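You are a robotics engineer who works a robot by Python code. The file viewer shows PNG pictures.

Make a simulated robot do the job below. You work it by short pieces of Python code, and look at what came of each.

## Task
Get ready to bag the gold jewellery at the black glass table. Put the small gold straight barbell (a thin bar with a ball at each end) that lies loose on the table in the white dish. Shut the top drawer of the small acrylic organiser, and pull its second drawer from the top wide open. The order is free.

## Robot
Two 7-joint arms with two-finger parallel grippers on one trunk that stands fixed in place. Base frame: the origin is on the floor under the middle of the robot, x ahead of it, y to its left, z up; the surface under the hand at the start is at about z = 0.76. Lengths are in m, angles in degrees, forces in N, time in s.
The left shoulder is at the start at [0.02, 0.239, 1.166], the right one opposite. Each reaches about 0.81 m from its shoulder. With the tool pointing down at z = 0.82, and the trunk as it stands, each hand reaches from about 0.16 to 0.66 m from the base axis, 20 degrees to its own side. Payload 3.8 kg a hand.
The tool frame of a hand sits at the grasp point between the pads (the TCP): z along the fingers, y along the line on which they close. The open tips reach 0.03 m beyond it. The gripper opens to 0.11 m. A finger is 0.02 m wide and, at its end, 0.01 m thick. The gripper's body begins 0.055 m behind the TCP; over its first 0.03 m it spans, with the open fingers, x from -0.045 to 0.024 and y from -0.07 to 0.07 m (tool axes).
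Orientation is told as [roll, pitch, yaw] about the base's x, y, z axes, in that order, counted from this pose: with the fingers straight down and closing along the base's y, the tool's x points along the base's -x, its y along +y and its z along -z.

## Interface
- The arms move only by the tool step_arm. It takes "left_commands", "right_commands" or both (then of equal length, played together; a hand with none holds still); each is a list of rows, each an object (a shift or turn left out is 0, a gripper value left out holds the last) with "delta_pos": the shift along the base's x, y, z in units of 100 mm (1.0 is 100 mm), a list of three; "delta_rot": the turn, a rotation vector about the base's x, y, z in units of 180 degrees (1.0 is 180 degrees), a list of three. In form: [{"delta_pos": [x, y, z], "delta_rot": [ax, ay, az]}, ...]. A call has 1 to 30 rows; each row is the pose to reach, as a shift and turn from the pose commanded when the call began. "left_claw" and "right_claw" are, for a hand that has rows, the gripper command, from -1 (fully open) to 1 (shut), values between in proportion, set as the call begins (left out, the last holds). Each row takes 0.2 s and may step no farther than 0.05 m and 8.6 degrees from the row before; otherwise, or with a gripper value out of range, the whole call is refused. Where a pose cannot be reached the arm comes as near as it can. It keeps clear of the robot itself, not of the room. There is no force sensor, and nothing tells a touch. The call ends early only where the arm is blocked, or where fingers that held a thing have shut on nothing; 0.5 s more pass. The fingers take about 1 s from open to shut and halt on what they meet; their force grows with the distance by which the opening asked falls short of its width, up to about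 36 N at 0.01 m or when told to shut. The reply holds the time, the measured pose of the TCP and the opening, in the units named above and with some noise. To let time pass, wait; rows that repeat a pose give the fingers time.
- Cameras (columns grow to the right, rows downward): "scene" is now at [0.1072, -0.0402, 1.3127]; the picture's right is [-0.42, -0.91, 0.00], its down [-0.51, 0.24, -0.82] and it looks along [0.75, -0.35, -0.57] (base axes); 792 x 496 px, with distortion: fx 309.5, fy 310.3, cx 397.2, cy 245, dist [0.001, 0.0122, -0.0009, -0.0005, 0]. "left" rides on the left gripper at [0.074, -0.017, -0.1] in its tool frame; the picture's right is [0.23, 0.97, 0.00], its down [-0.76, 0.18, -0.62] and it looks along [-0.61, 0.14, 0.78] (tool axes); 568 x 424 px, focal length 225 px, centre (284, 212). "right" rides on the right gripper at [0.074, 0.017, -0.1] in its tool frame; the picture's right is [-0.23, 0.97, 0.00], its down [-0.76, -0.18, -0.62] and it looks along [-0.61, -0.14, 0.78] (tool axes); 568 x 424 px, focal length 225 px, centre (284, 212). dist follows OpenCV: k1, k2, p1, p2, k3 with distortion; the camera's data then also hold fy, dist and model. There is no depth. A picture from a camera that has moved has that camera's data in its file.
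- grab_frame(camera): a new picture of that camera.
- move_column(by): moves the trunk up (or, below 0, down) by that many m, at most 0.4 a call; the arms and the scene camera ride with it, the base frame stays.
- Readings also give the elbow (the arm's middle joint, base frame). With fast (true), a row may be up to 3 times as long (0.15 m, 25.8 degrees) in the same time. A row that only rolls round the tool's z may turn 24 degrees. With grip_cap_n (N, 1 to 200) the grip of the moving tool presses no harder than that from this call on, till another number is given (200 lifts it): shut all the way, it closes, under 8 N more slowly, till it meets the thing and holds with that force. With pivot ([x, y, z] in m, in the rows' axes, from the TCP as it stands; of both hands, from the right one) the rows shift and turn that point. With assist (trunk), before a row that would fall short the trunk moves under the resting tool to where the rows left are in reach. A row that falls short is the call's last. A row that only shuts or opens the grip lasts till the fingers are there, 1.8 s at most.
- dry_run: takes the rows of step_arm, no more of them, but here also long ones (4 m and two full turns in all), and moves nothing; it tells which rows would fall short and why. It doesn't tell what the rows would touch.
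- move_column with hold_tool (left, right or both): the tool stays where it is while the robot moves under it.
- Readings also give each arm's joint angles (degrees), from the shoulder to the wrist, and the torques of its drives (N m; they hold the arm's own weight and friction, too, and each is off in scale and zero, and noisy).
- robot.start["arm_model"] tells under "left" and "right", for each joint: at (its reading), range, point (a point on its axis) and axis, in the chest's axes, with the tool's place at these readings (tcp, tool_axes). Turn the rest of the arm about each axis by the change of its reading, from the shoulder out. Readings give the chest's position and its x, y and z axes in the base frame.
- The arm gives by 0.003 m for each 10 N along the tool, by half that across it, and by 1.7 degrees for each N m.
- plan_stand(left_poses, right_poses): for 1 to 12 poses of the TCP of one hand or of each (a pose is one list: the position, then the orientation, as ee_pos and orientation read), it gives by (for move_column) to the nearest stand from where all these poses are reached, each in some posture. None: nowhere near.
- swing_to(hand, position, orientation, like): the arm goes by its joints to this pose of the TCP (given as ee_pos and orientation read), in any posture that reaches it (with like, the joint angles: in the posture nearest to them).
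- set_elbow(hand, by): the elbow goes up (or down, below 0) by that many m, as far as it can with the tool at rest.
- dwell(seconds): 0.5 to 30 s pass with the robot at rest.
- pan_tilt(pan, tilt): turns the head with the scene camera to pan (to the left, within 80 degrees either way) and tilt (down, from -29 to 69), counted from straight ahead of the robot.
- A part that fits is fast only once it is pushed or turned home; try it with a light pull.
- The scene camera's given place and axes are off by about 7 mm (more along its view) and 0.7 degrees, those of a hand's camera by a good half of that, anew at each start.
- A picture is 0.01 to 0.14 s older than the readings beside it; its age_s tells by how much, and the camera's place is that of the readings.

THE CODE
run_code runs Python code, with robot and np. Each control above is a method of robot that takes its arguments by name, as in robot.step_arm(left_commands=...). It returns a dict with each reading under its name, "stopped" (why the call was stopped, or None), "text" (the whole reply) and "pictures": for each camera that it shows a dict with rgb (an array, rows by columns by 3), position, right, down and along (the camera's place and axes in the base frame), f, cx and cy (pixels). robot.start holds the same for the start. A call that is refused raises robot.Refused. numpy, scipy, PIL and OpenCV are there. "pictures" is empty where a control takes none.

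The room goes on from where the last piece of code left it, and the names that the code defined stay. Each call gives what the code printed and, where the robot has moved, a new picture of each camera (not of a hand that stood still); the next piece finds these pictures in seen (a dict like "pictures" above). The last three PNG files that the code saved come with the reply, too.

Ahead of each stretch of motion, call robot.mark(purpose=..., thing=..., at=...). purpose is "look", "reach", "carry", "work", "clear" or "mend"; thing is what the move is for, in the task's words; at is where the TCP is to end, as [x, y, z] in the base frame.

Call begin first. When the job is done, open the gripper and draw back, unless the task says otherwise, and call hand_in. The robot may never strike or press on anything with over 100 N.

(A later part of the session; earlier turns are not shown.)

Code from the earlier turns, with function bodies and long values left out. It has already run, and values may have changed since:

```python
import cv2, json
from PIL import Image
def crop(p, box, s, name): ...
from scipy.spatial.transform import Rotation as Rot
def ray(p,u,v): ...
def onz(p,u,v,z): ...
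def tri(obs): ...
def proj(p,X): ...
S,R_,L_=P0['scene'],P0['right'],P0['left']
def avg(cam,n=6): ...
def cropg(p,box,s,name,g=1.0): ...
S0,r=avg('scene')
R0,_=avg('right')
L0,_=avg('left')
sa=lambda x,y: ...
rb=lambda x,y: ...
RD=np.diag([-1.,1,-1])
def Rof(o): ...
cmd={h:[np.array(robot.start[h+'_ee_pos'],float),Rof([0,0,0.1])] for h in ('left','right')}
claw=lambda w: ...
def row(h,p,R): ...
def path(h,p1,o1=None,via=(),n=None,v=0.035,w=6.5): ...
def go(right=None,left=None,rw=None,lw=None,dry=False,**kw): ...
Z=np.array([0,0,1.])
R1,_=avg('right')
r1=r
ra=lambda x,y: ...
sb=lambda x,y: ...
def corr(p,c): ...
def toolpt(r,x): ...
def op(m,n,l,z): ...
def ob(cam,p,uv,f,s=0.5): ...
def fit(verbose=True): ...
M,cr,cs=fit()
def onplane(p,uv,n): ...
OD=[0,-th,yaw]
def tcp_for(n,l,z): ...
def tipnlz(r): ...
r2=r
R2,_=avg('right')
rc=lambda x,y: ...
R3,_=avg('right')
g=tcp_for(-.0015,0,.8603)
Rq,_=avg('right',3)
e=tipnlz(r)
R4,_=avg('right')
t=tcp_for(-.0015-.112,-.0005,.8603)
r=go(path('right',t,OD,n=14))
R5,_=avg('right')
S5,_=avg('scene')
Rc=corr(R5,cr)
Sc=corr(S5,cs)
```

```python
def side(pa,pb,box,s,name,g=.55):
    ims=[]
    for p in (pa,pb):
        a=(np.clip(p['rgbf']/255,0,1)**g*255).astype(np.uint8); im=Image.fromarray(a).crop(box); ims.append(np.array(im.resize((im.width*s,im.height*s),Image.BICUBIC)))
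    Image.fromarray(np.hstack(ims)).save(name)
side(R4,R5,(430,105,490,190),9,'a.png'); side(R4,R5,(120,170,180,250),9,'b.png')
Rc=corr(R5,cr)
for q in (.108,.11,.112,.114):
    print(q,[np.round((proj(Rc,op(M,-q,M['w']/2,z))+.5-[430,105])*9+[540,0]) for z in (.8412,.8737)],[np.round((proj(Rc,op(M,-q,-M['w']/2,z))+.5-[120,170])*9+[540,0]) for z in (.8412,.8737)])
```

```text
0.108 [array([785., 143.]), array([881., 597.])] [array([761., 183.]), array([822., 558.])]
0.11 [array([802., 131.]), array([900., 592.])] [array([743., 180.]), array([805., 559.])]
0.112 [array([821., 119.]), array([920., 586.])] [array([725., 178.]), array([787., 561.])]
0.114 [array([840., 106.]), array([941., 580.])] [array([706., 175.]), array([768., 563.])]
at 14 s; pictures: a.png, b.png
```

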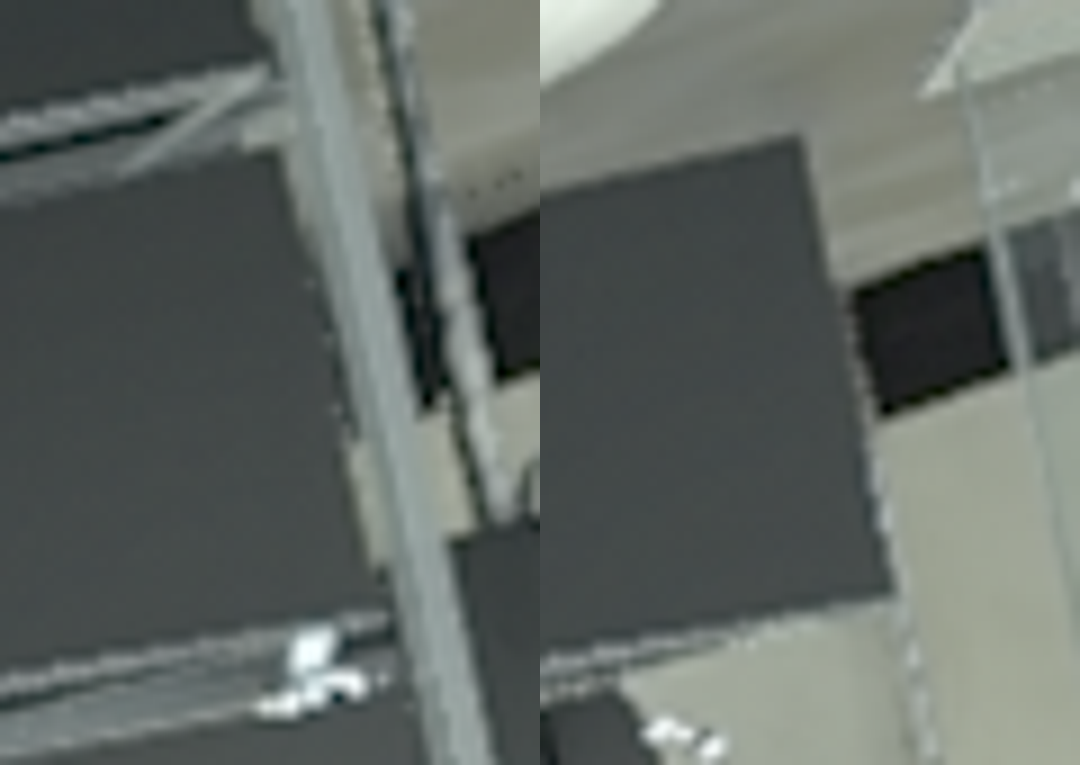

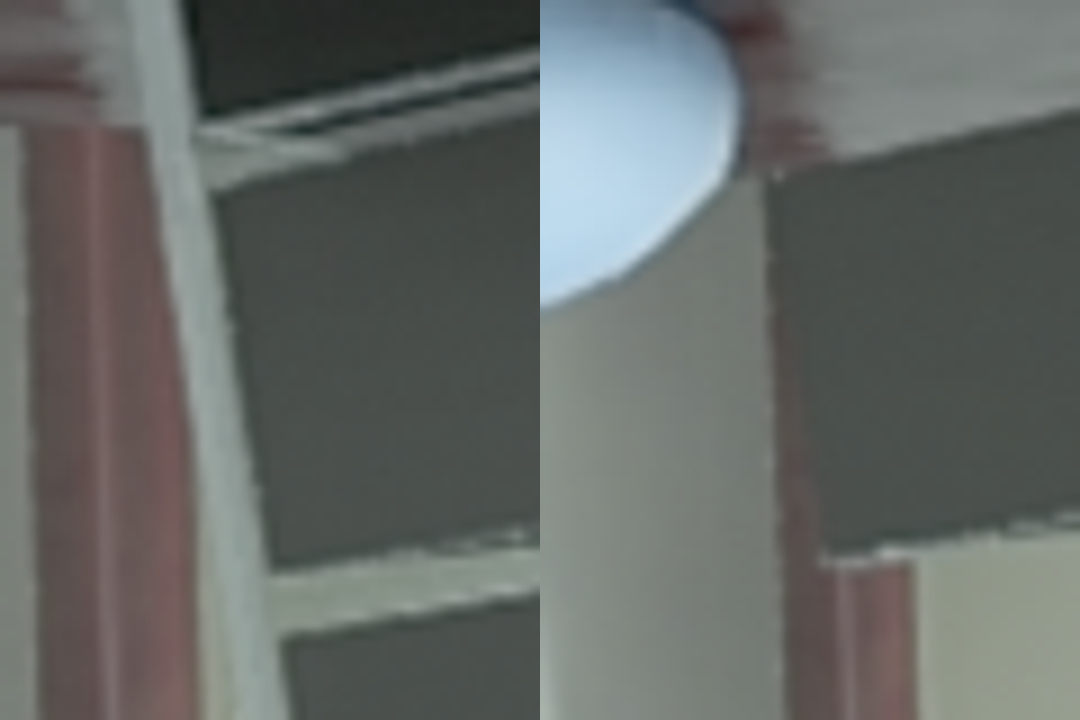

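```python
t=tcp_for(-.0015-.124,-.0005,.8598)
robot.mark(purpose='work',thing='second drawer from the top of the organiser',at=t.tolist())
r=go(path('right',t,OD,n=4),grip_cap_n=9); r6=r
print(tipnlz(r))
R6,_=avg('right'); S6,_=avg('scene')
side(R5,R6,(430,105,490,190),9,'a.png'); side(R5,R6,(120,170,180,250),9,'b.png')
side(S5,S6,(485,195,625,305),5,'c.png')
```

```text
stopped: None t 15.2 cmd [ 0.3534 -0.539   0.8714] [ -0.     -50.     -37.5125]
   right_ee_pos [0.3522, -0.5391, 0.8736]
   right_orientation [0.1, -50.3, -37.6]
   right_width 0.0341
   right_joint angles [22.7, 95.9, -62.9, 123.1, 7.9, -56.0, 111.3]
   right_joint torques [3.56, 8.82, 4.78, 1.93, -0.1, 0.17, 0.11]
   right_elbow [0.0286, -0.5636, 1.1782]
   chest position [-0.0002, 0.0004, 1.1659]
[-0.1263 -0.0013  0.8621]
at 15 s; pictures: scene, right, a.png, b.png, c.png
```

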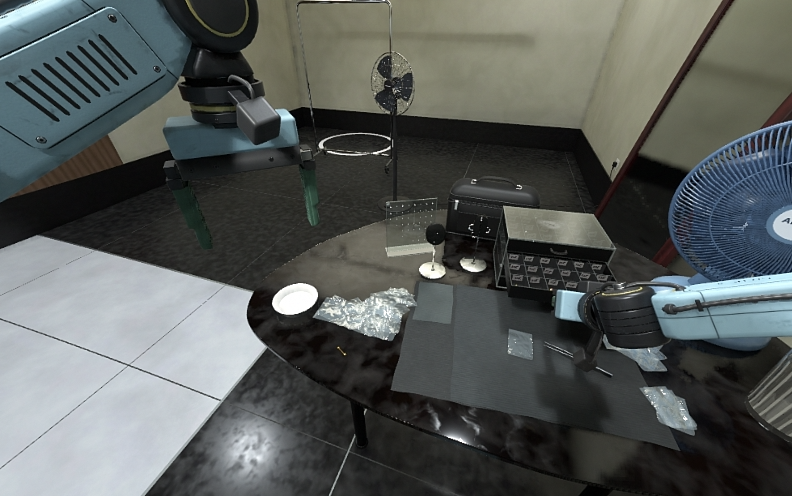

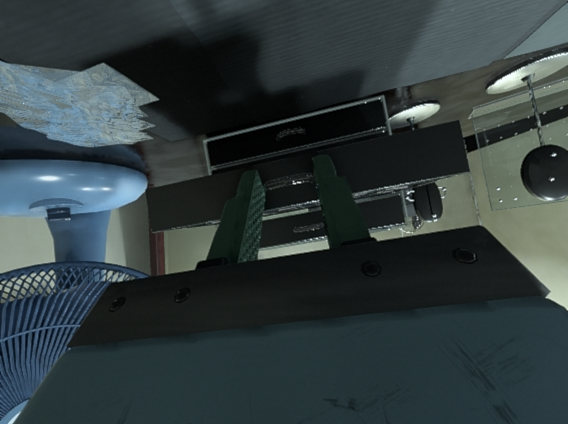

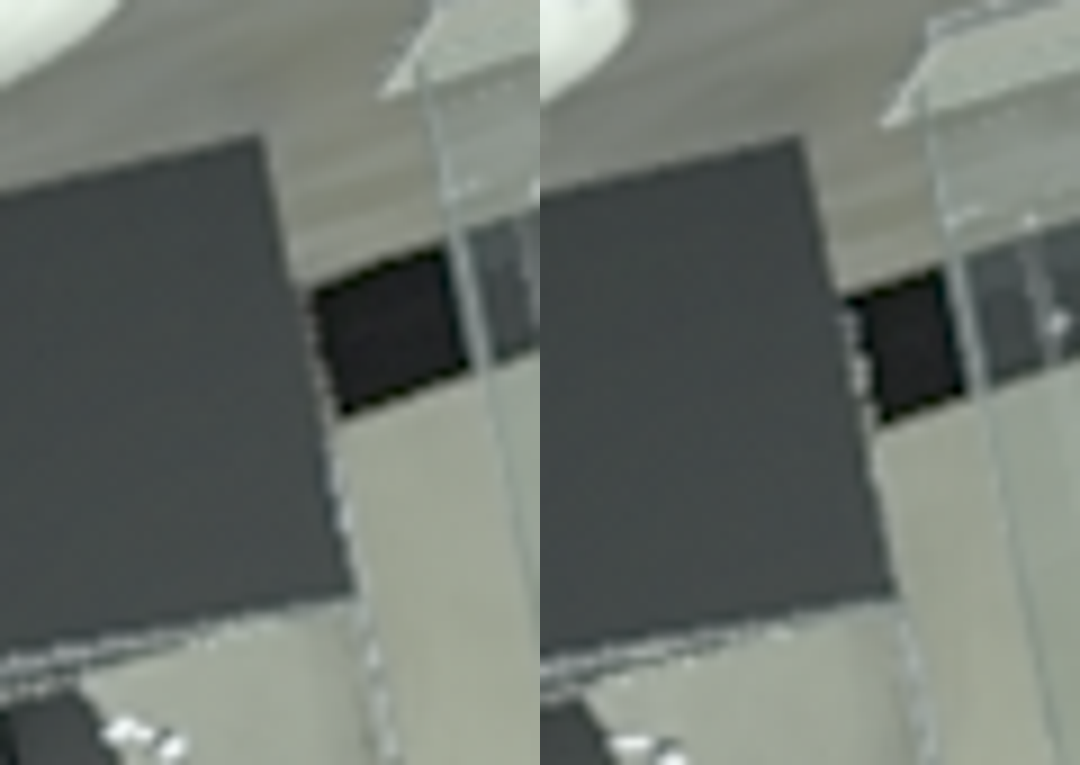

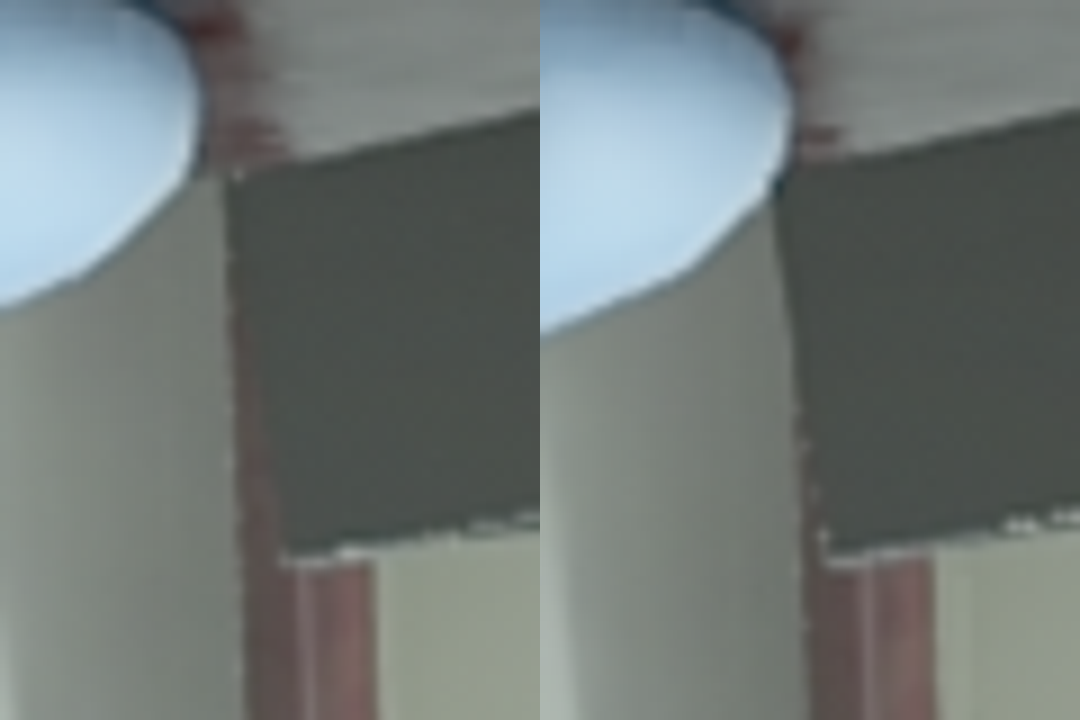

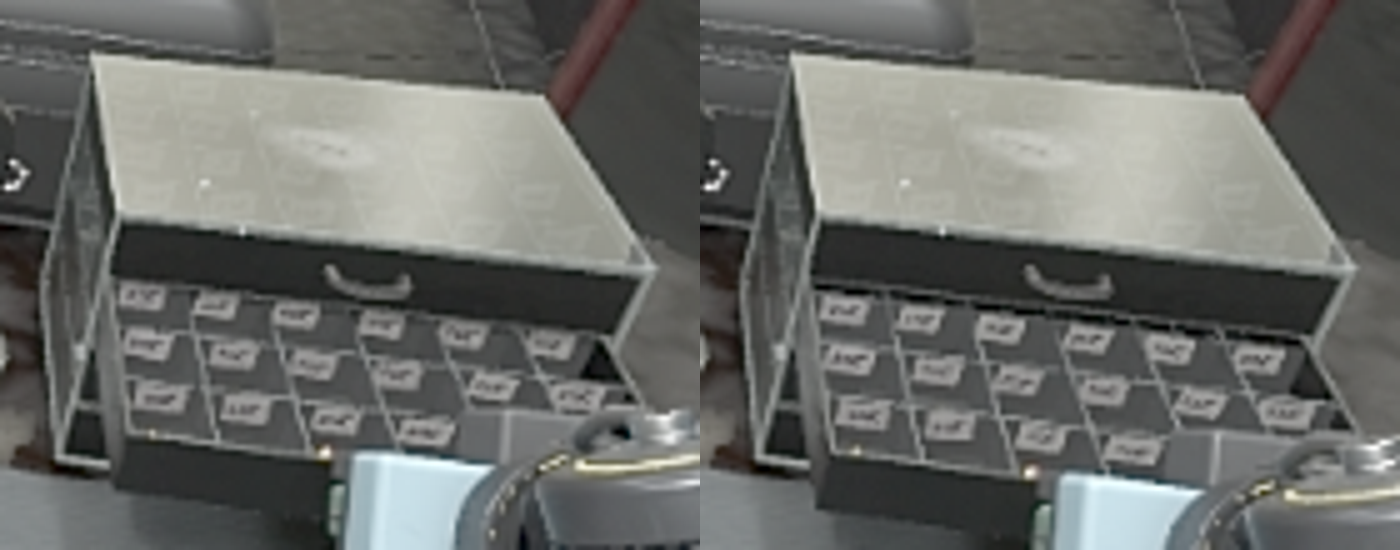

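```python
c=tcp_for(-.162,0.004,.872)
robot.mark(purpose='clear',thing='second drawer from the top of the organiser',at=c.tolist())
r=go([tuple(cmd['right'])]*2+path('right',c,OD,n=4),rw=0.052)
B=np.array([M['bx'],M['by'],0])
pg=B+Z*.828
rp=path('right',pg,[0,0,17],via=[[.37,-.40,.92],[.52,-.13,.89]],n=20)
lp=path('left',[.45,.14,1.136],[0,0,0],n=10); lp+= [lp[-1]]*(len(rp)-len(lp))
d=go(rp,lp,dry=True)
if 'every row is in reach' in d['text'] and not r['stopped']:
    robot.mark(purpose='reach',thing='small gold straight barbell',at=(B+Z*.791).tolist())
    r=go(rp,lp,rw=0.028); r7=r
    print(r['left_ee_pos'],r['left_elbow'])
    R7,_=avg('right'); S7,_=avg('scene')
    cropg(R7,(200,80,360,220),7,'a.png',.7)
    cropg(S7,(470,195,660,335),7,'b.png',.6)
```

```text
stopped: None t 17.1 cmd [ 0.3272 -0.5132  0.8836] [ -0.     -50.     -37.5125]
   right_ee_pos [0.3274, -0.5104, 0.885]
   right_orientation [-0.2, -49.9, -37.5]
   right_width 0.0522
   right_joint angles [22.0, 98.8, -64.3, 131.3, 6.3, -61.3, 114.6]
   right_joint torques [4.24, 10.71, 5.91, 0.99, -0.52, -0.26, 0.14]
   right_elbow [0.0244, -0.5637, 1.1921]
   chest position [-0.0, 0.0003, 1.1659]
every row is in reach
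stopped: None t 21.5 cmd [ 0.5312 -0.1138  0.828 ] [-0.  0. 17.]
   right_ee_pos [0.532, -0.1147, 0.8276]
   right_orientation [-0.1, -0.4, 16.8]
   right_width 0.0277
   right_joint angles [59.8, 16.5, -64.2, 68.4, 57.1, -92.8, 27.5]
   right_joint torques [18.17, -1.24, 5.99, 3.17, -0.11, 0.04, 0.11]
   right_elbow [0.2987, -0.3045, 1.0157]
   chest position [-0.0001, 0.0002, 1.1659]
[0.4503, 0.1404, 1.1352] [0.2987, 0.3865, 1.2549]
at 21 s; pictures: scene, right, left, a.png, b.png
```

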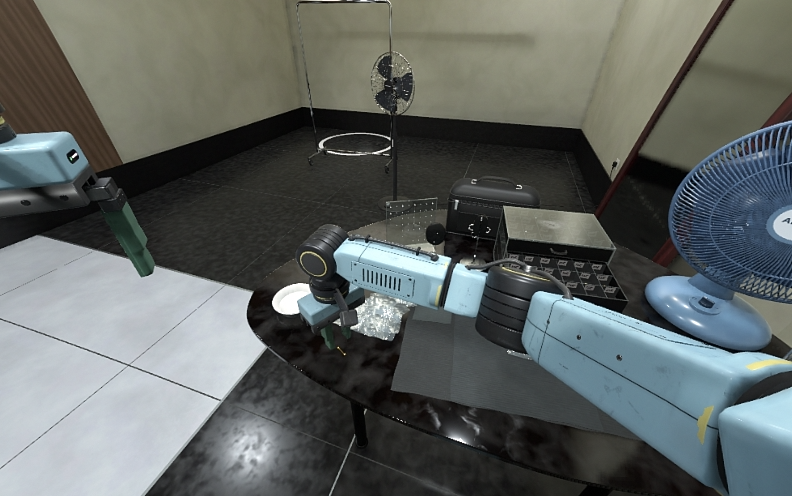

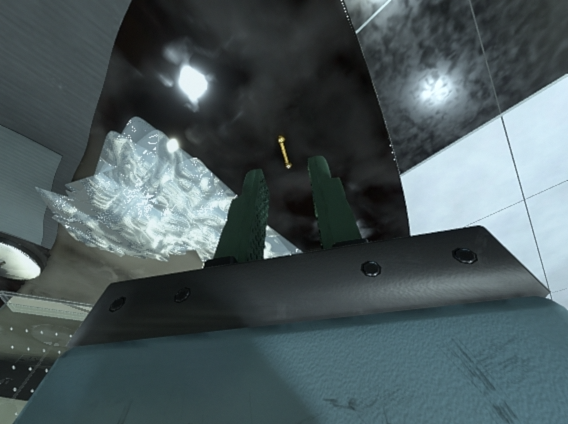

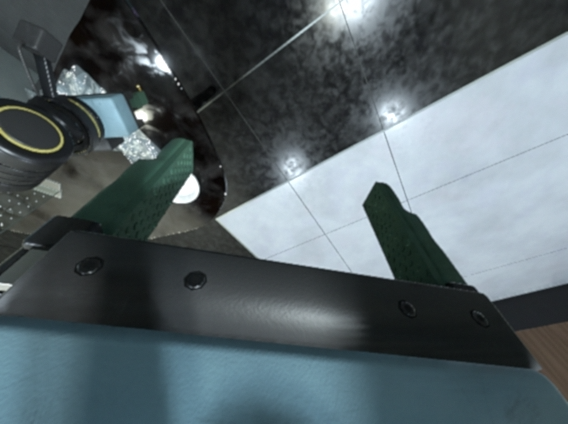

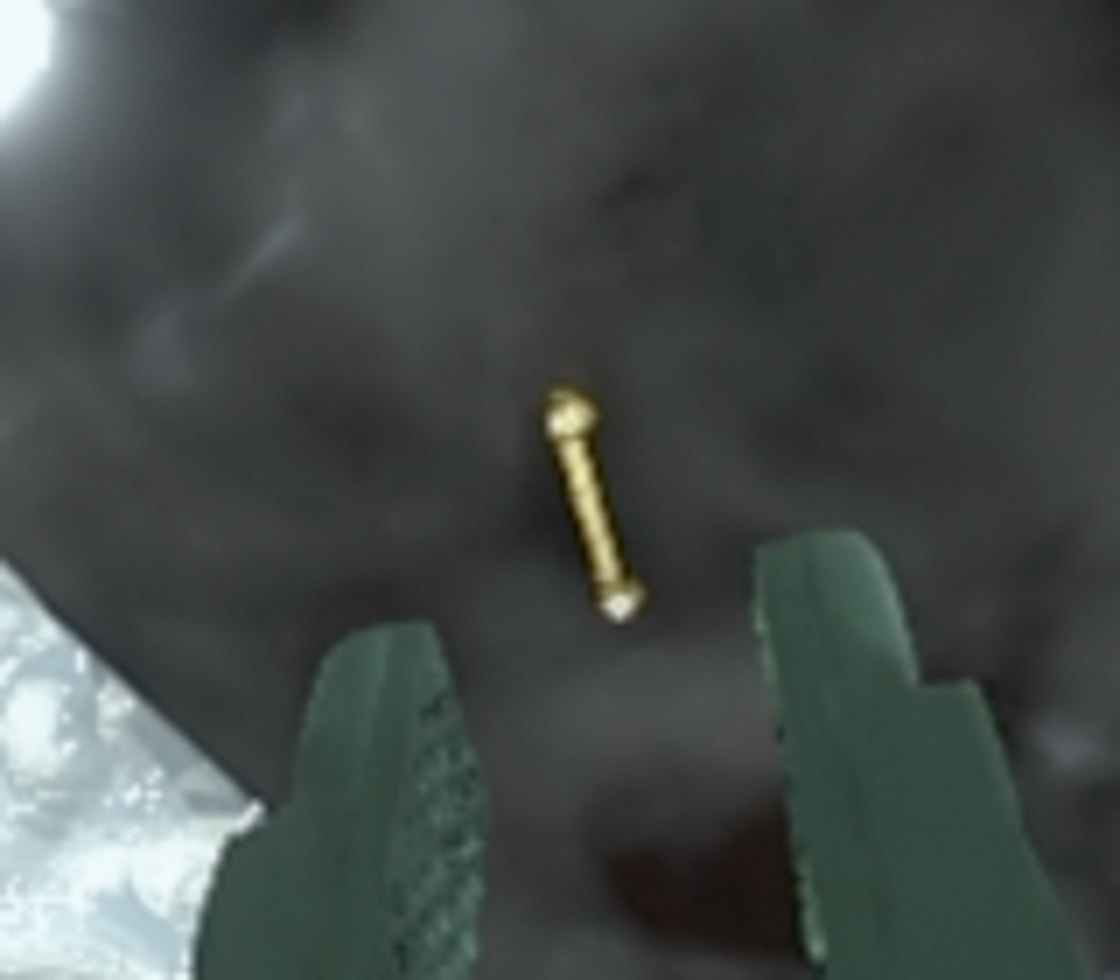

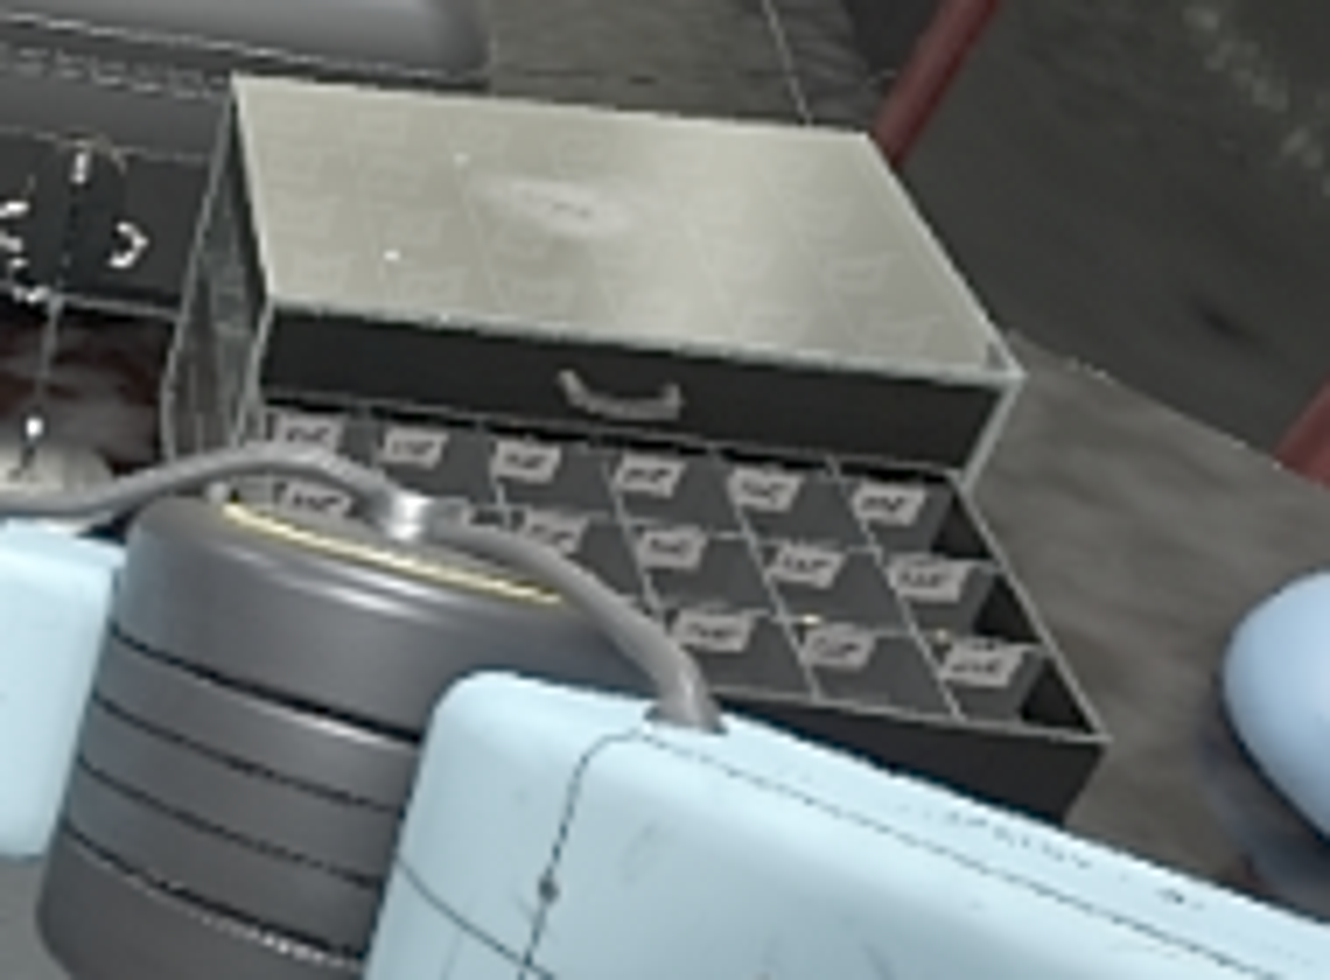

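```python
rd=lambda x,y:(200+x/7-.5,80+y/7-.5)
ob('r',R2,rc(52,158),lambda m:op(m,0,-m['W']/2,m['zt']),1)
ob('r',R2,rc(142,745),lambda m:op(m,0,-m['W']/2,m['zt']+m['H']),1)
ob('r',R2,rc(1138,571),lambda m:op(m,0,m['W']/2,m['zt']+m['H']),1)
ob('r',R7,rd(596,511),lambda m:np.array([m['bx'],m['by'],m['zt']+.003]))
ob('r',R7,rd(433,620),lambda m:toolpt(r7,[m['tx'],-.0139-m['ty'],.03]),1.)
ob('r',R7,rd(754,548),lambda m:toolpt(r7,[m['tx'],.0139+m['ty'],.03]),1.)
M2,cr2,cs2=fit()
for c_ in (np.zeros(6),cr,cr2):
    Rc=corr(R7,c_);A=onz(Rc,*rd(569,412),.763);Bb=onz(Rc,*rd(621,599),.763)
    print(A,Bb,(A+Bb)/2,np.linalg.norm(A-Bb),np.degrees(np.arctan2(*(Bb-A)[1::-1])),'ball d',np.linalg.norm(onz(Rc,*rd(542,412),.763)-onz(Rc,*rd(598,412),.763)))
    # fingertips as seen
    ztip=r7['right_ee_pos'][2]-.03
    a,b,c2=[onz(Rc,*rd(*uv),ztip) for uv in [(433,620),(754,548),(487,790)]]
    print('   tips',a,b,c2,np.linalg.norm(a-b),np.linalg.norm(a-c2),(b+c2)/2)
# dish outline
def outline(p,box,thr):
    g=p['rgbf'].mean(2);m=np.zeros(g.shape,np.uint8);x0_,y0_,x1,y1=box;m[y0_:y1,x0_:x1]=g[y0_:y1,x0_:x1]>thr
    cs_,_=cv2.findContours(m,cv2.RETR_EXTERNAL,cv2.CHAIN_APPROX_NONE);return max(cs_,key=cv2.contourArea)[:,0,:]
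def circ(P):
    A=np.c_[2*P[:,:2],np.ones(len(P))];s=np.linalg.lstsq(A,(P[:,:2]**2).sum(1),rcond=None)[0];return s[:2],np.sqrt(s[2]+s[:2]@s[:2])
oS=outline(S0,(268,278,320,318),170);oL=outline(L0,(226,168,280,214),190)
for z in (.77,.775,.78,.785,.79):
    print(z,circ(np.array([onz(corr(S0,cs2),u,v,z) for u,v in oS])),circ(np.array([onz(L0,u,v,z) for u,v in oL])))
print('left cam barbell',onz(L0,236.5,103.1,.763))
```

```text
{'x': (0.4772, 0.0006), 'y': (-0.6342, 0.0007), 'yaw': (-37.5683, 0.0999), 'zt': (0.7601, 0.0007), 'W': (0.231, 0.0009), 'H': (0.1577, 0.0007), 'D': (0.164, 0.0016), 'w': (0.2231, 0.0007), 'zb': (0.8791, 0.0004), 'ztop': (0.9117, 0.0005), 'q': (0.1095, 0.0008), 'hw': (0.0321, 0.0005), 'hz': (0.8975, 0.0004), 'hp': (0.017, 0.0014), 'bx': (0.5309, 0.0005), 'by': (-0.116, 0.0005), 'tx': (0.009, 0.0003), 'ty': (0.0012, 0.0003)}
cr [0.     0.0018 0.003 ] [ 0.101  -0.28    0.1438] cs [-0.0018  0.0026  0.0058] [0.382  0.819  0.2696]
[ 1.3 -0.3  0.5  1.   0.2 -0.3 -0.6  0.1 -0.4  0.2 -0.2  0.1 -0.2  0.7
  1.1  0.6 -1.  -0.4  0.1  1.2  1.5 -0.7 -1.1  1.8  0.7 -0.3  0.1 -1.4
 -0.9 -0.2 -0.   0.7 -0.1 -0.2 -0.6 -0.3 -0.8 -0.5 -0.1  0.   0.6 -0.1
 -0.1 -0.1 -0.3  0.   0.9  0.1  0.6 -0.8 -0.3  0.6  0.2  0.3 -0.2 -0.1
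  0.3  0.2 -0.4 -1.  -0.7 -0.6 -1.4 -1.3  0.7 -0.1  0.9 -2.5  2.   1.
 -0.2 -1.5 -1.  -0.1  0.2 -1.2  0.2  0.4 -0.8  1.5 -0.2  1.7  0.   0.6
  1.   0.3 -0.8  0.4 -0.3  0.4  1.   0.6  1.4  0.4  0. ]
[ 0.5174 -0.1191  0.763 ] [ 0.5389 -0.1119  0.763 ] [ 0.5282 -0.1155  0.763 ] 0.0226658352312271 18.563694011129996 ball d 0.0059680040427764125
   tips [ 0.5246 -0.1308  0.7976] [ 0.5156 -0.1023  0.7976] [ 0.543  -0.1255  0.7976] 0.029922723924272622 0.019224126002397868 [ 0.5293 -0.1139  0.7976]
[ 0.5195 -0.1194  0.763 ] [ 0.5408 -0.1123  0.763 ] [ 0.5302 -0.1158  0.763 ] 0.02239846899749976 18.39258589047852 ball d 0.005911359764411672
   tips [ 0.5265 -0.131   0.7976] [ 0.5178 -0.1028  0.7976] [ 0.5447 -0.1257  0.7976] 0.02955563123291287 0.01893120067739844 [ 0.5312 -0.1142  0.7976]
[ 0.5199 -0.1196  0.763 ] [ 0.5413 -0.1125  0.763 ] [ 0.5306 -0.1161  0.763 ] 0.02246209275890177 18.290617905313894 ball d 0.005921239444212197
   tips [ 0.5269 -0.1312  0.7976] [ 0.5181 -0.1029  0.7976] [ 0.5451 -0.1259  0.7976] 0.02962878090197042 0.019008443093826034 [ 0.5316 -0.1144  0.7976]
0.77 (array([ 0.7245, -0.0592]), np.float64(0.05312687029369739)) (array([ 0.713 , -0.0611]), np.float64(0.05378848697503098))
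0.775 (array([ 0.7188, -0.0591]), np.float64(0.052632496216811035)) (array([ 0.7097, -0.061 ]), np.float64(0.053212222919162305))
0.78 (array([ 0.7131, -0.0589]), np.float64(0.05213812213993391)) (array([ 0.7063, -0.0609]), np.float64(0.052635958863289034))
0.785 (array([ 0.7074, -0.0587]), np.float64(0.05164374806304583)) (array([ 0.7029, -0.0608]), np.float64(0.05205969480741582))
0.79 (array([ 0.7017, -0.0585]), np.float64(0.05114937398616116)) (array([ 0.6996, -0.0607]), np.float64(0.05148343075154697))
left cam barbell [ 0.5235 -0.1174  0.763 ]
at 21 s; pictures: none, as the robot has not moved
```

```python
g=np.array([.5305,-.1155,.7911])
robot.mark(purpose='reach',thing='small gold straight barbell',at=g.tolist())
r=go(path('right',g,[0,0,18.4],n=6)); r8=r
R8,_=avg('right')
cropg(R8,(220,120,360,240),8,'a.png',.6)
```

```text
stopped: None t 23.0 cmd [ 0.5305 -0.1155  0.7911] [ 0.   0.  18.4]
   right_ee_pos [0.5292, -0.1166, 0.7918]
   right_orientation [-0.1, -0.1, 18.2]
   right_width 0.0277
   right_joint angles [57.2, 15.5, -65.2, 64.6, 55.5, -88.6, 24.4]
   right_joint torques [17.76, -0.3, 5.6, 3.59, -0.08, -0.01, 0.2]
   right_elbow [0.2932, -0.2955, 1.0048]
   chest position [-0.0, 0.0003, 1.1659]
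at 23 s; pictures: scene, right, a.png
```

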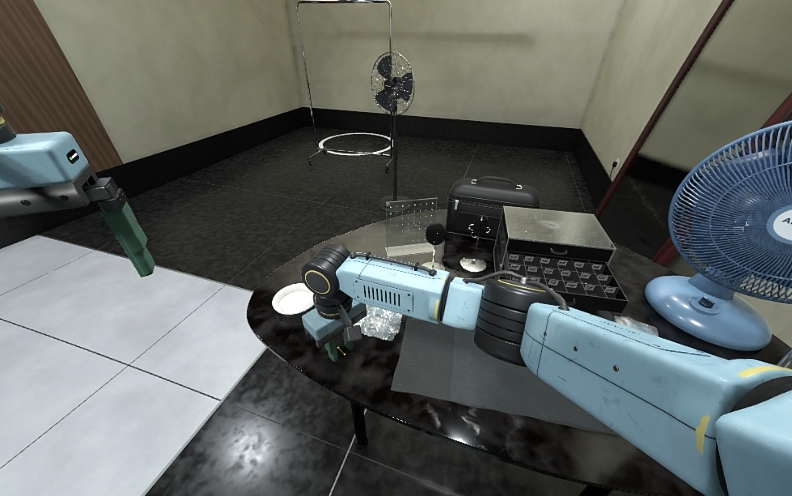

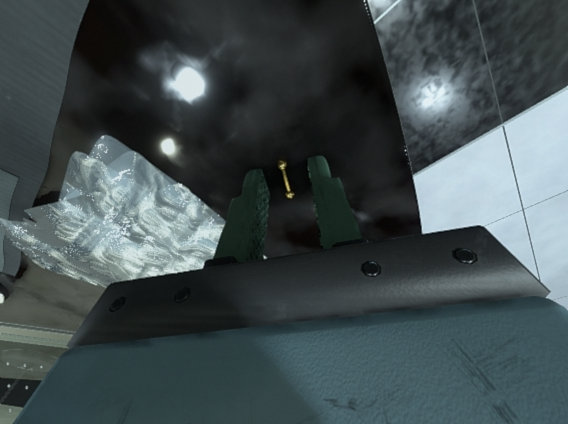

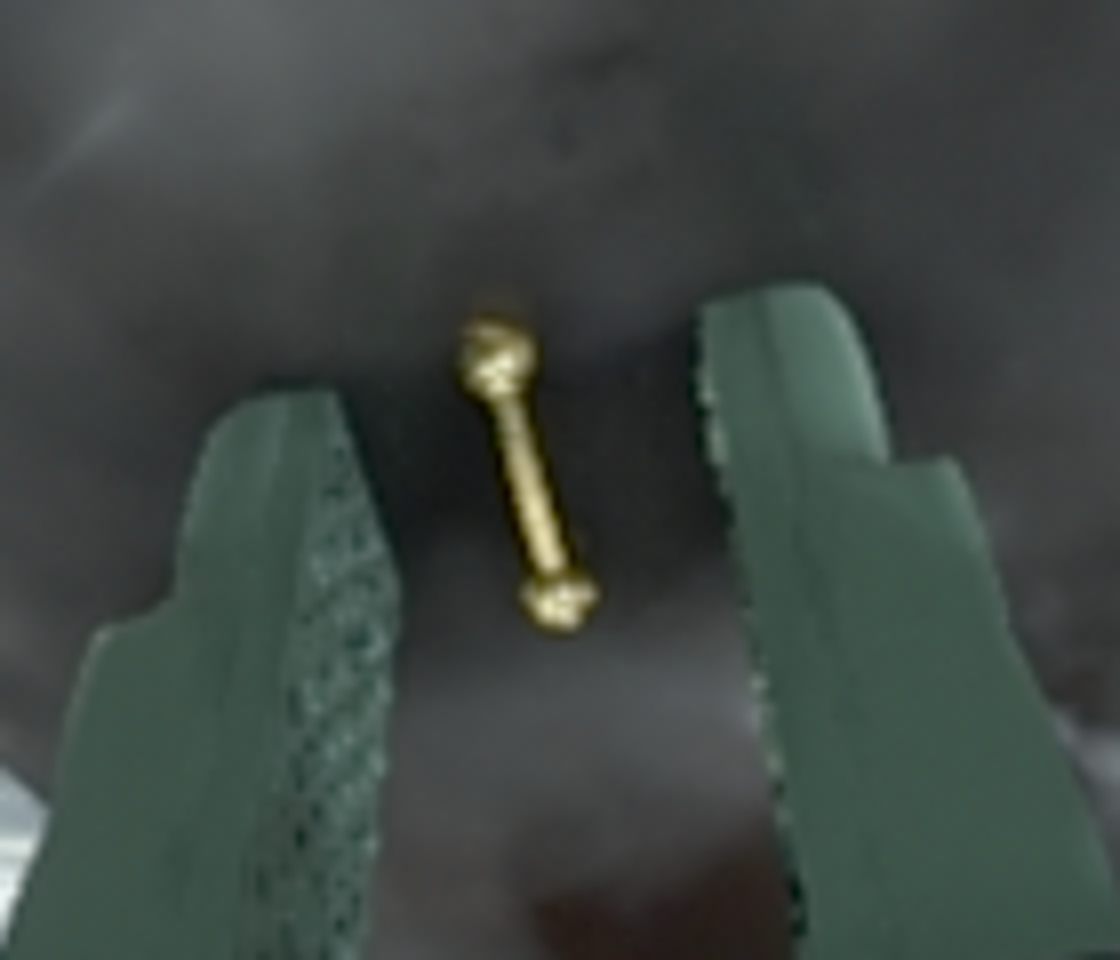

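```python
re_=lambda x,y:(220+x/8-.5,120+y/8-.5)
Ra,Rb=corr(R7,cr2),corr(R8,cr2)
A=onz(Rb,*re_(498,356),.763);Bb=onz(Rb,*re_(560,599),.763)
print(A,Bb,(A+Bb)/2,np.linalg.norm(A-Bb))
print(tri([(Ra,*rd(569,412)),(Rb,*re_(498,356))]),tri([(Ra,*rd(621,599)),(Rb,*re_(560,599))]))
a,b,c2=[onz(Rb,*re_(*uv),.7618) for uv in [(335,388),(700,305),(402,585)]];print(a,b,c2,(b+c2)/2)
print(robot.grab_frame(camera='right').keys())
```

```text
[ 0.5219 -0.1201  0.763 ] [ 0.5443 -0.113   0.763 ] [ 0.5331 -0.1166  0.763 ] 0.023468079810386344
(array([ 0.5145, -0.1201,  0.7777]), [0.0004, 0.0004]) (array([ 0.5329, -0.1139,  0.7798]), [0.0005, 0.0005])
[ 0.5264 -0.1328  0.7618] [ 0.5169 -0.1048  0.7618] [ 0.5448 -0.1267  0.7618] [ 0.5308 -0.1157  0.7618]
dict_keys(['stopped', 'text', 'taken', 'pictures'])
at 23 s; pictures: none, as the robot has not moved
```

```python
Ct=np.array([R0['right'],R0['down'],R0['along']]).T
Rt0=Rof(robot.start['right_orientation']).as_matrix()@RD
Cm=Rt0.T@Ct; cpos=Rt0.T@(R0['position']-np.array(robot.start['right_ee_pos'])); print(cpos)
def tcpfrom(p):
    Rt=np.array([p['right'],p['down'],p['along']]).T@np.linalg.inv(Cm)
    return p['position']-Rt@cpos, Rot.from_matrix(Rt@RD).as_euler('xyz',degrees=True)
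for p,r_ in [(R_,robot.start),(R1,r1),(R2,r2),(R7,r7),(R8,r8)]: print(tcpfrom(p),r_['right_ee_pos'],r_['right_orientation'])
for i in range(5): print(tcpfrom(robot.grab_frame(camera='right')['pictures']['right']))
S8,_=avg('scene'); L8,_=avg('left')
side(S7,S8,(310,320,370,375),11,'a.png')
side(R7,R8,(262,125,312,205),13,'b.png',.5)
cropg(L8,(110,65,170,125),14,'c.png',.6)
```

```text
[ 0.0726  0.0158 -0.1021]
(array([ 0.3478, -0.4178,  1.0476]), array([-0. ,  0. ,  0.2])) [0.3478, -0.4178, 1.0476] [0.0, 0.0, 0.2]
(array([ 0.3321, -0.5242,  0.8964]), array([ -0.3139, -49.8715, -36.5952])) [0.3309, -0.5241, 0.8984] [-0.1, -49.9, -36.8]
(array([ 0.453 , -0.6132,  0.9049]), array([ -0.2136, -49.6164, -37.0863])) [0.45, -0.6124, 0.9048] [-0.1, -49.7, -37.4]
(array([ 0.5295, -0.1144,  0.8262]), array([-0.0028, -0.2536, 17.0511])) [0.532, -0.1147, 0.8276] [-0.1, -0.4, 16.8]
(array([ 0.5285, -0.116 ,  0.791 ]), array([ 0.0311,  0.0013, 18.3794])) [0.5292, -0.1166, 0.7918] [-0.1, -0.1, 18.2]
(array([ 0.5285, -0.116 ,  0.791 ]), array([ 0.0311,  0.0013, 18.3794]))
(array([ 0.5285, -0.116 ,  0.791 ]), array([ 0.0311,  0.0013, 18.3794]))
(array([ 0.5285, -0.116 ,  0.791 ]), array([ 0.0311,  0.0013, 18.3794]))
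(array([ 0.5285, -0.116 ,  0.791 ]), array([ 0.0311,  0.0013, 18.3794]))
(array([ 0.5285, -0.116 ,  0.791 ]), array([ 0.0311,  0.0013, 18.3794]))
at 23 s; pictures: a.png, b.png, c.png
```

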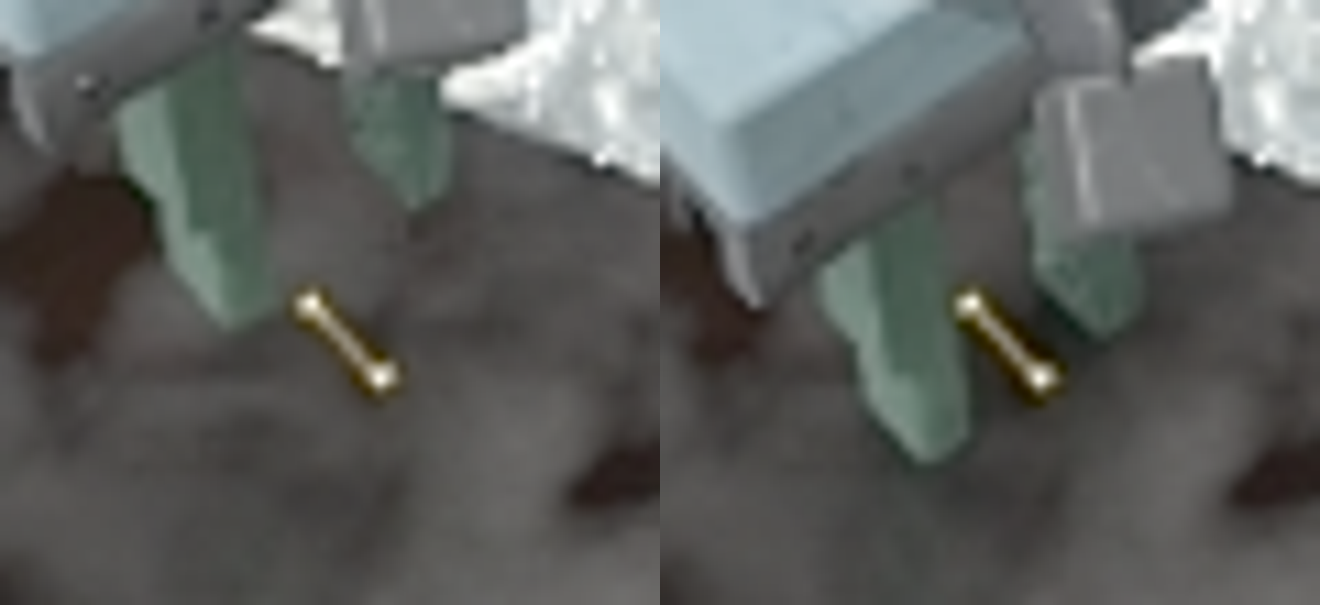

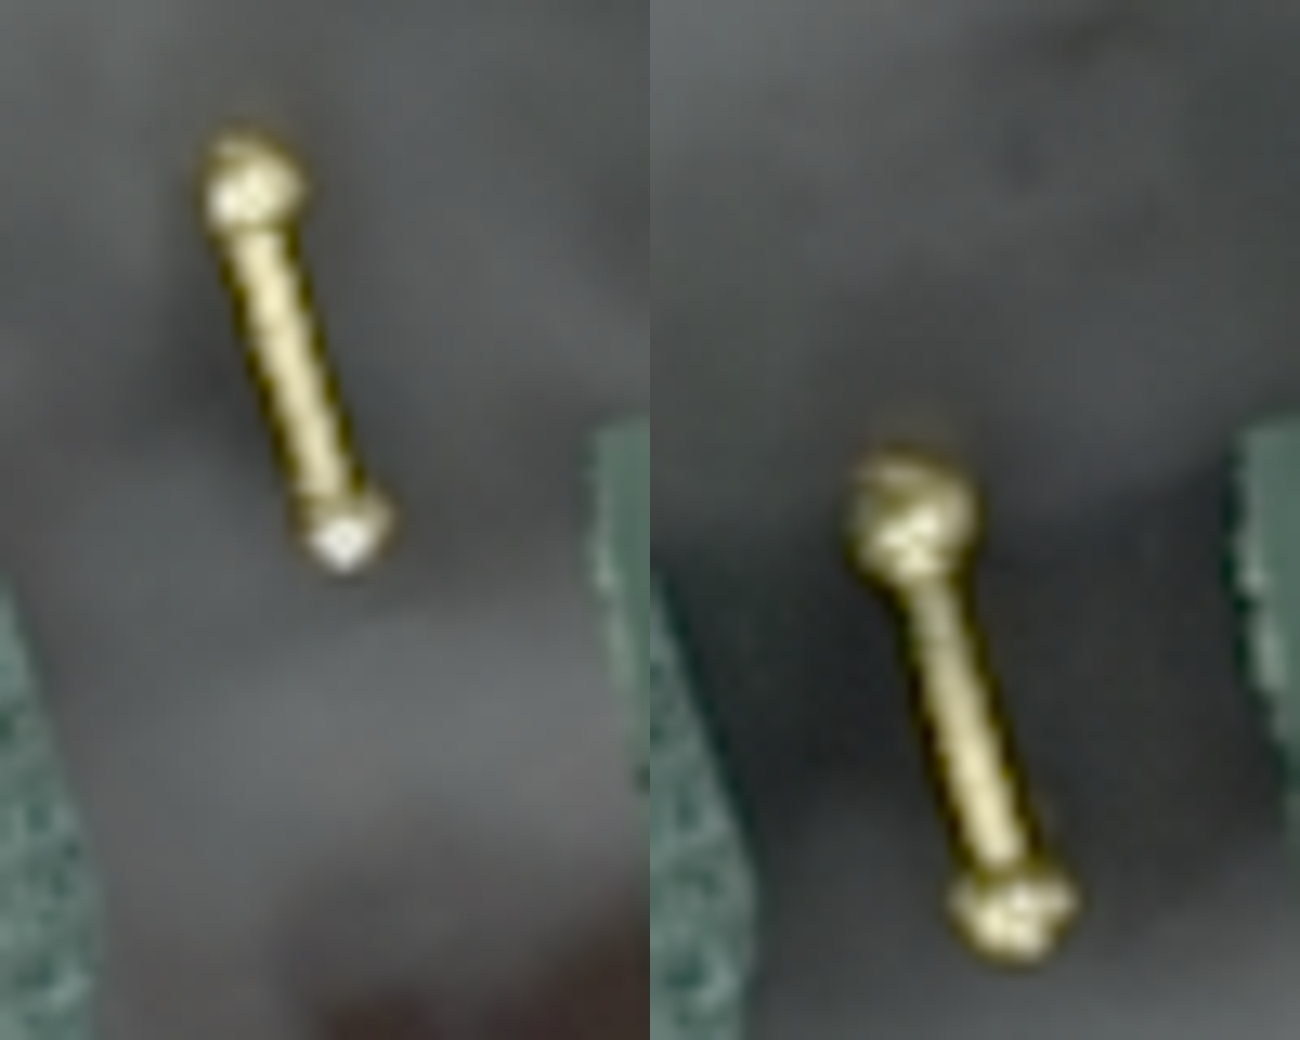

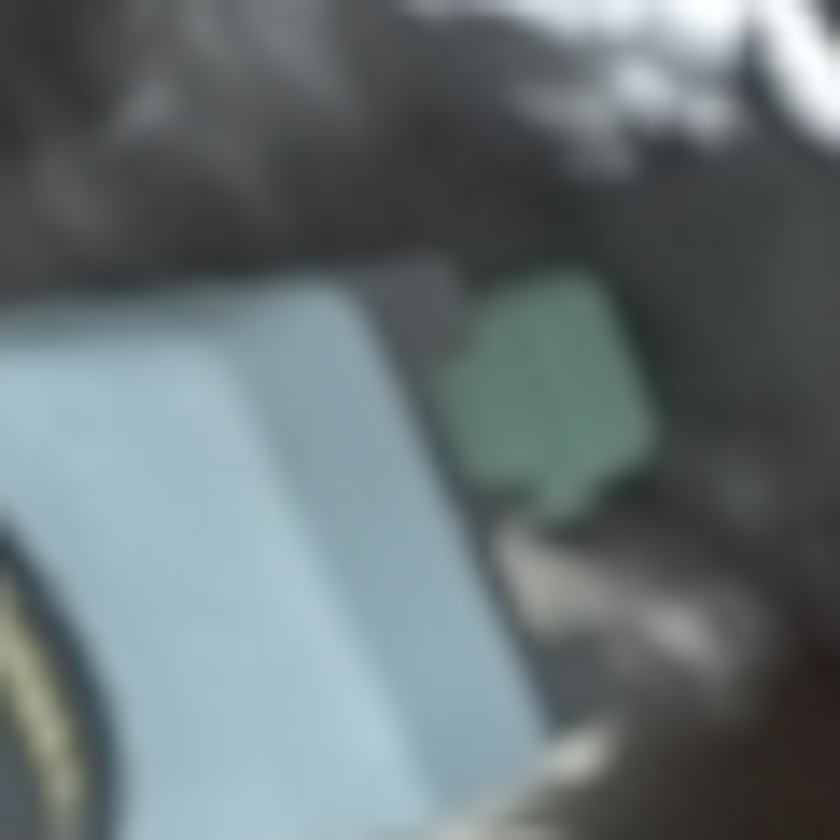

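```python
g=np.array([.5323,-.1157,.7901])
robot.mark(purpose='reach',thing='small gold straight barbell',at=g.tolist())
r=go([(g,cmd['right'][1])])
Rq,_=avg('right',3)
r=go([tuple(cmd['right'])],rw=0,grip_cap_n=7); r9=r
R9,_=avg('right')
side(Rq,R9,(245,135,335,230),8,'a.png',.55)
```

```text
stopped: None t 23.5 cmd [ 0.5323 -0.1157  0.7901] [ 0.   0.  18.4]
   right_ee_pos [0.5318, -0.1156, 0.7906]
   right_orientation [-0.1, -0.1, 18.1]
   right_width 0.0277
   right_joint angles [57.4, 15.1, -65.2, 63.7, 55.5, -88.3, 23.9]
   right_joint torques [18.58, -0.86, 5.76, 3.38, -0.07, -0.02, 0.14]
   right_elbow [0.2949, -0.2945, 1.0065]
   chest position [0.0001, 0.0004, 1.1659]
stopped: None t 25.3 cmd [ 0.5323 -0.1157  0.7901] [ 0.   0.  18.4]
   right_ee_pos [0.5318, -0.1155, 0.7908]
   right_orientation [-0.1, -0.1, 18.1]
   right_width 0.0051
   right_joint angles [57.4, 15.1, -65.2, 63.7, 55.5, -88.3, 24.0]
   right_joint torques [18.03, -0.84, 5.7, 3.37, -0.05, -0.02, 0.18]
   right_elbow [0.2949, -0.2945, 1.0065]
   chest position [-0.0, 0.0003, 1.1659]
at 25 s; pictures: scene, right, a.png
```

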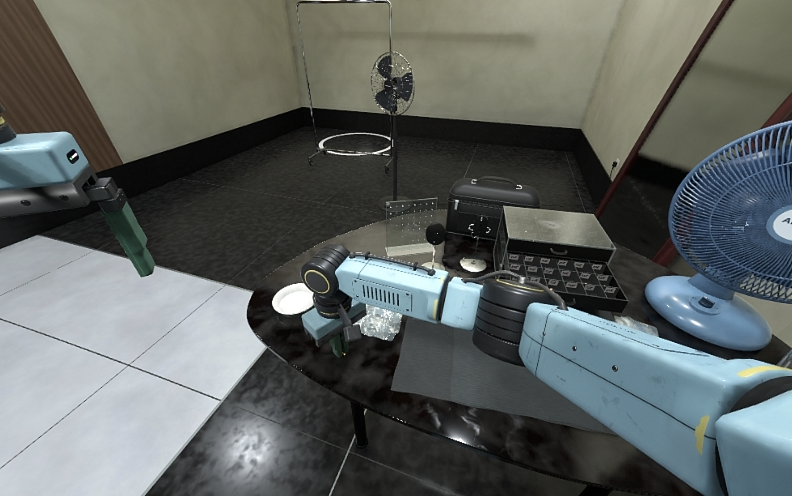

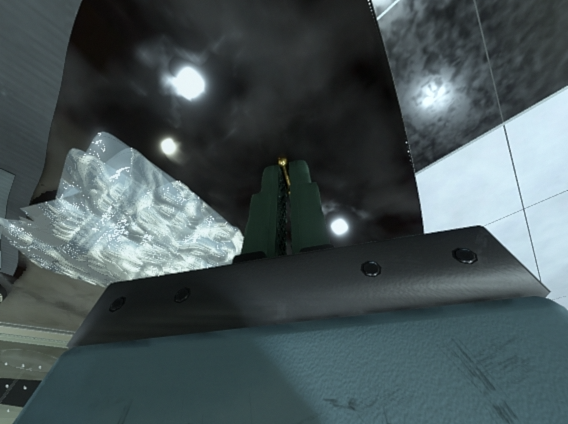

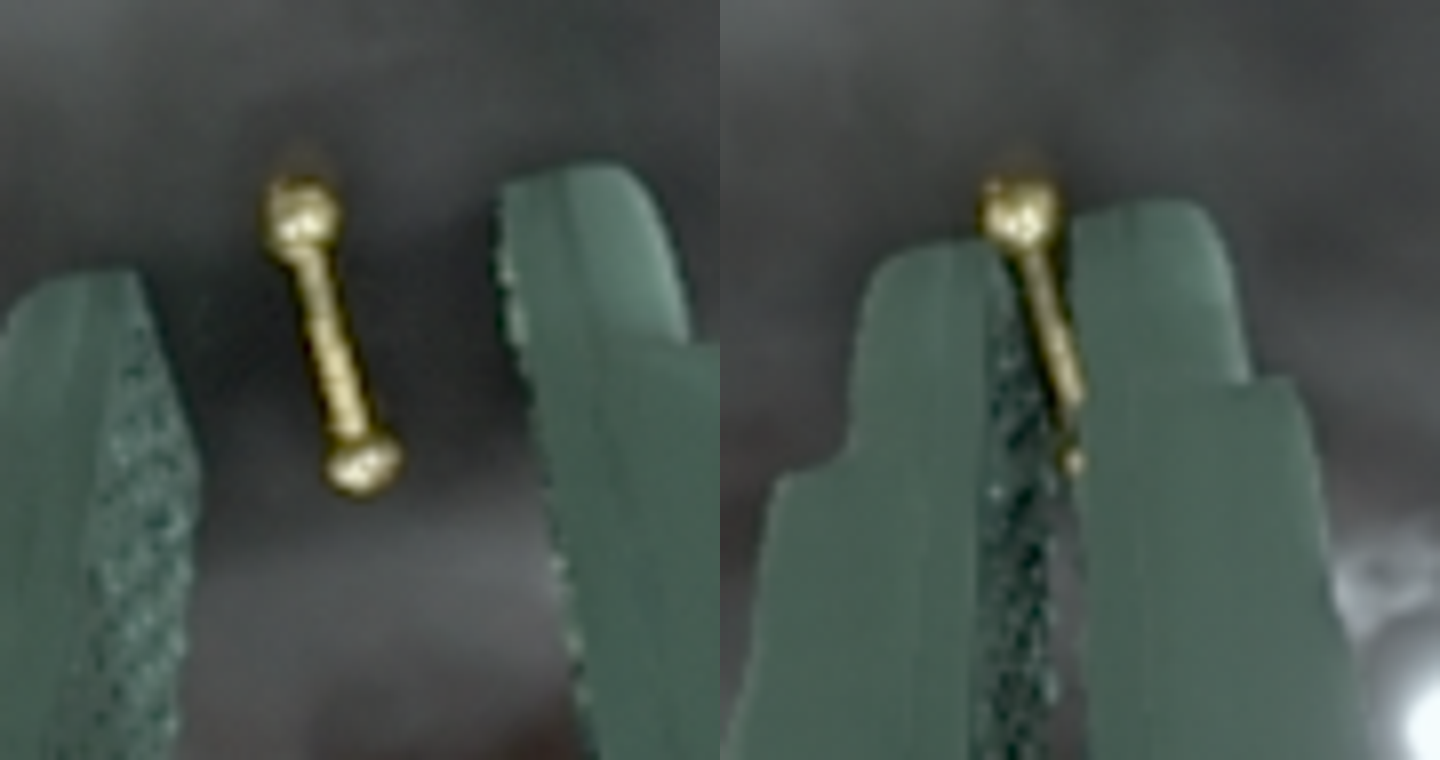

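```python
def tcp_tip(tip,o): return np.array(tip)-Rof(o).as_matrix()@RD@np.array([0,0,.03])
for a in (35,40,45,50):
    o=[0,-a,17]
    print(a,tcp_tip([.706,-.061,.776],o))
    go([(g+Z*.03,Rof([0,-3,18])),(tcp_tip([.69,-.065,.81],o),Rof(o)),(tcp_tip([.706,-.061,.776],o),Rof(o))],dry=True)
print([onz(corr(S0,cs2),u,v,.765)[:2] for u,v in [(313,317),(345,326),(391,340),(327,297)]])
```

```text
35 [ 0.6895 -0.066   0.8006]
every row is in reach
40 [ 0.6876 -0.0666  0.799 ]
every row is in reach
45 [ 0.6857 -0.0672  0.7972]
every row is in reach
50 [ 0.684  -0.0677  0.7953]
every row is in reach
[array([ 0.646 , -0.0846]), array([ 0.5882, -0.1431]), array([ 0.5083, -0.2202]), array([ 0.6969, -0.1315])]
at 25 s; pictures: scene
```

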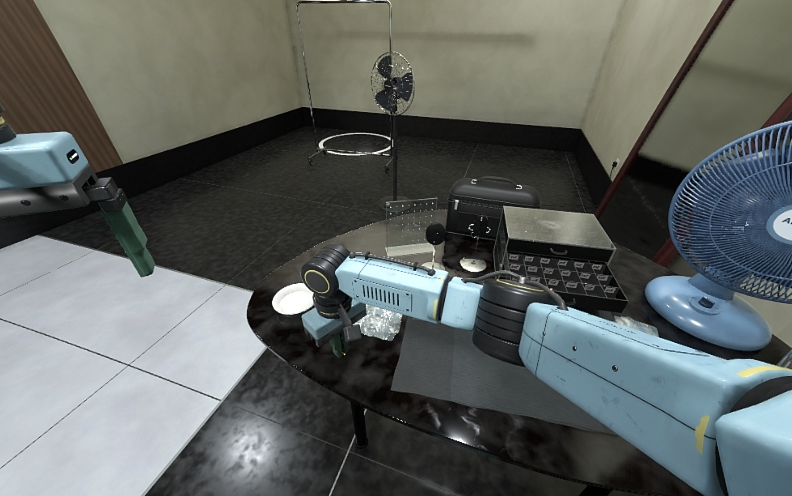

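```python
OP=[0,-40,17]
t=tcp_tip([.706,-.061,.798],OP)
rp=path('right',t,OP,via=[g+Z*.07,[.665,-.073,.875]],n=14)
d=go(rp,dry=True)
if 'every row is in reach' in d['text']:
    robot.mark(purpose='carry',thing='small gold straight barbell, to the white dish',at=tcp_tip([.708,-.061,.775],OP).tolist())
    r=go(rp); r10=r
    R10,_=avg('right'); S10,_=avg('scene'); L10,_=avg('left')
    cropg(R10,(180,80,400,240),5,'a.png',1.)
    cropg(S10,(255,260,345,335),10,'b.png',1.)
```

```text
every row is in reach
stopped: None t 28.6 cmd [ 0.6876 -0.0666  0.821 ] [  0. -40.  17.]
   right_ee_pos [0.6872, -0.0644, 0.8192]
   right_orientation [0.0, -40.1, 17.2]
   right_width 0.0051
   right_joint angles [60.8, 4.2, -62.4, 41.3, 39.2, -44.8, 21.3]
   right_joint torques [19.9, -1.22, 4.15, 4.08, -0.24, 0.55, 0.22]
   right_elbow [0.3077, -0.2392, 1.0173]
   chest position [0.0, 0.0001, 1.165]
at 29 s; pictures: scene, right, a.png, b.png
```

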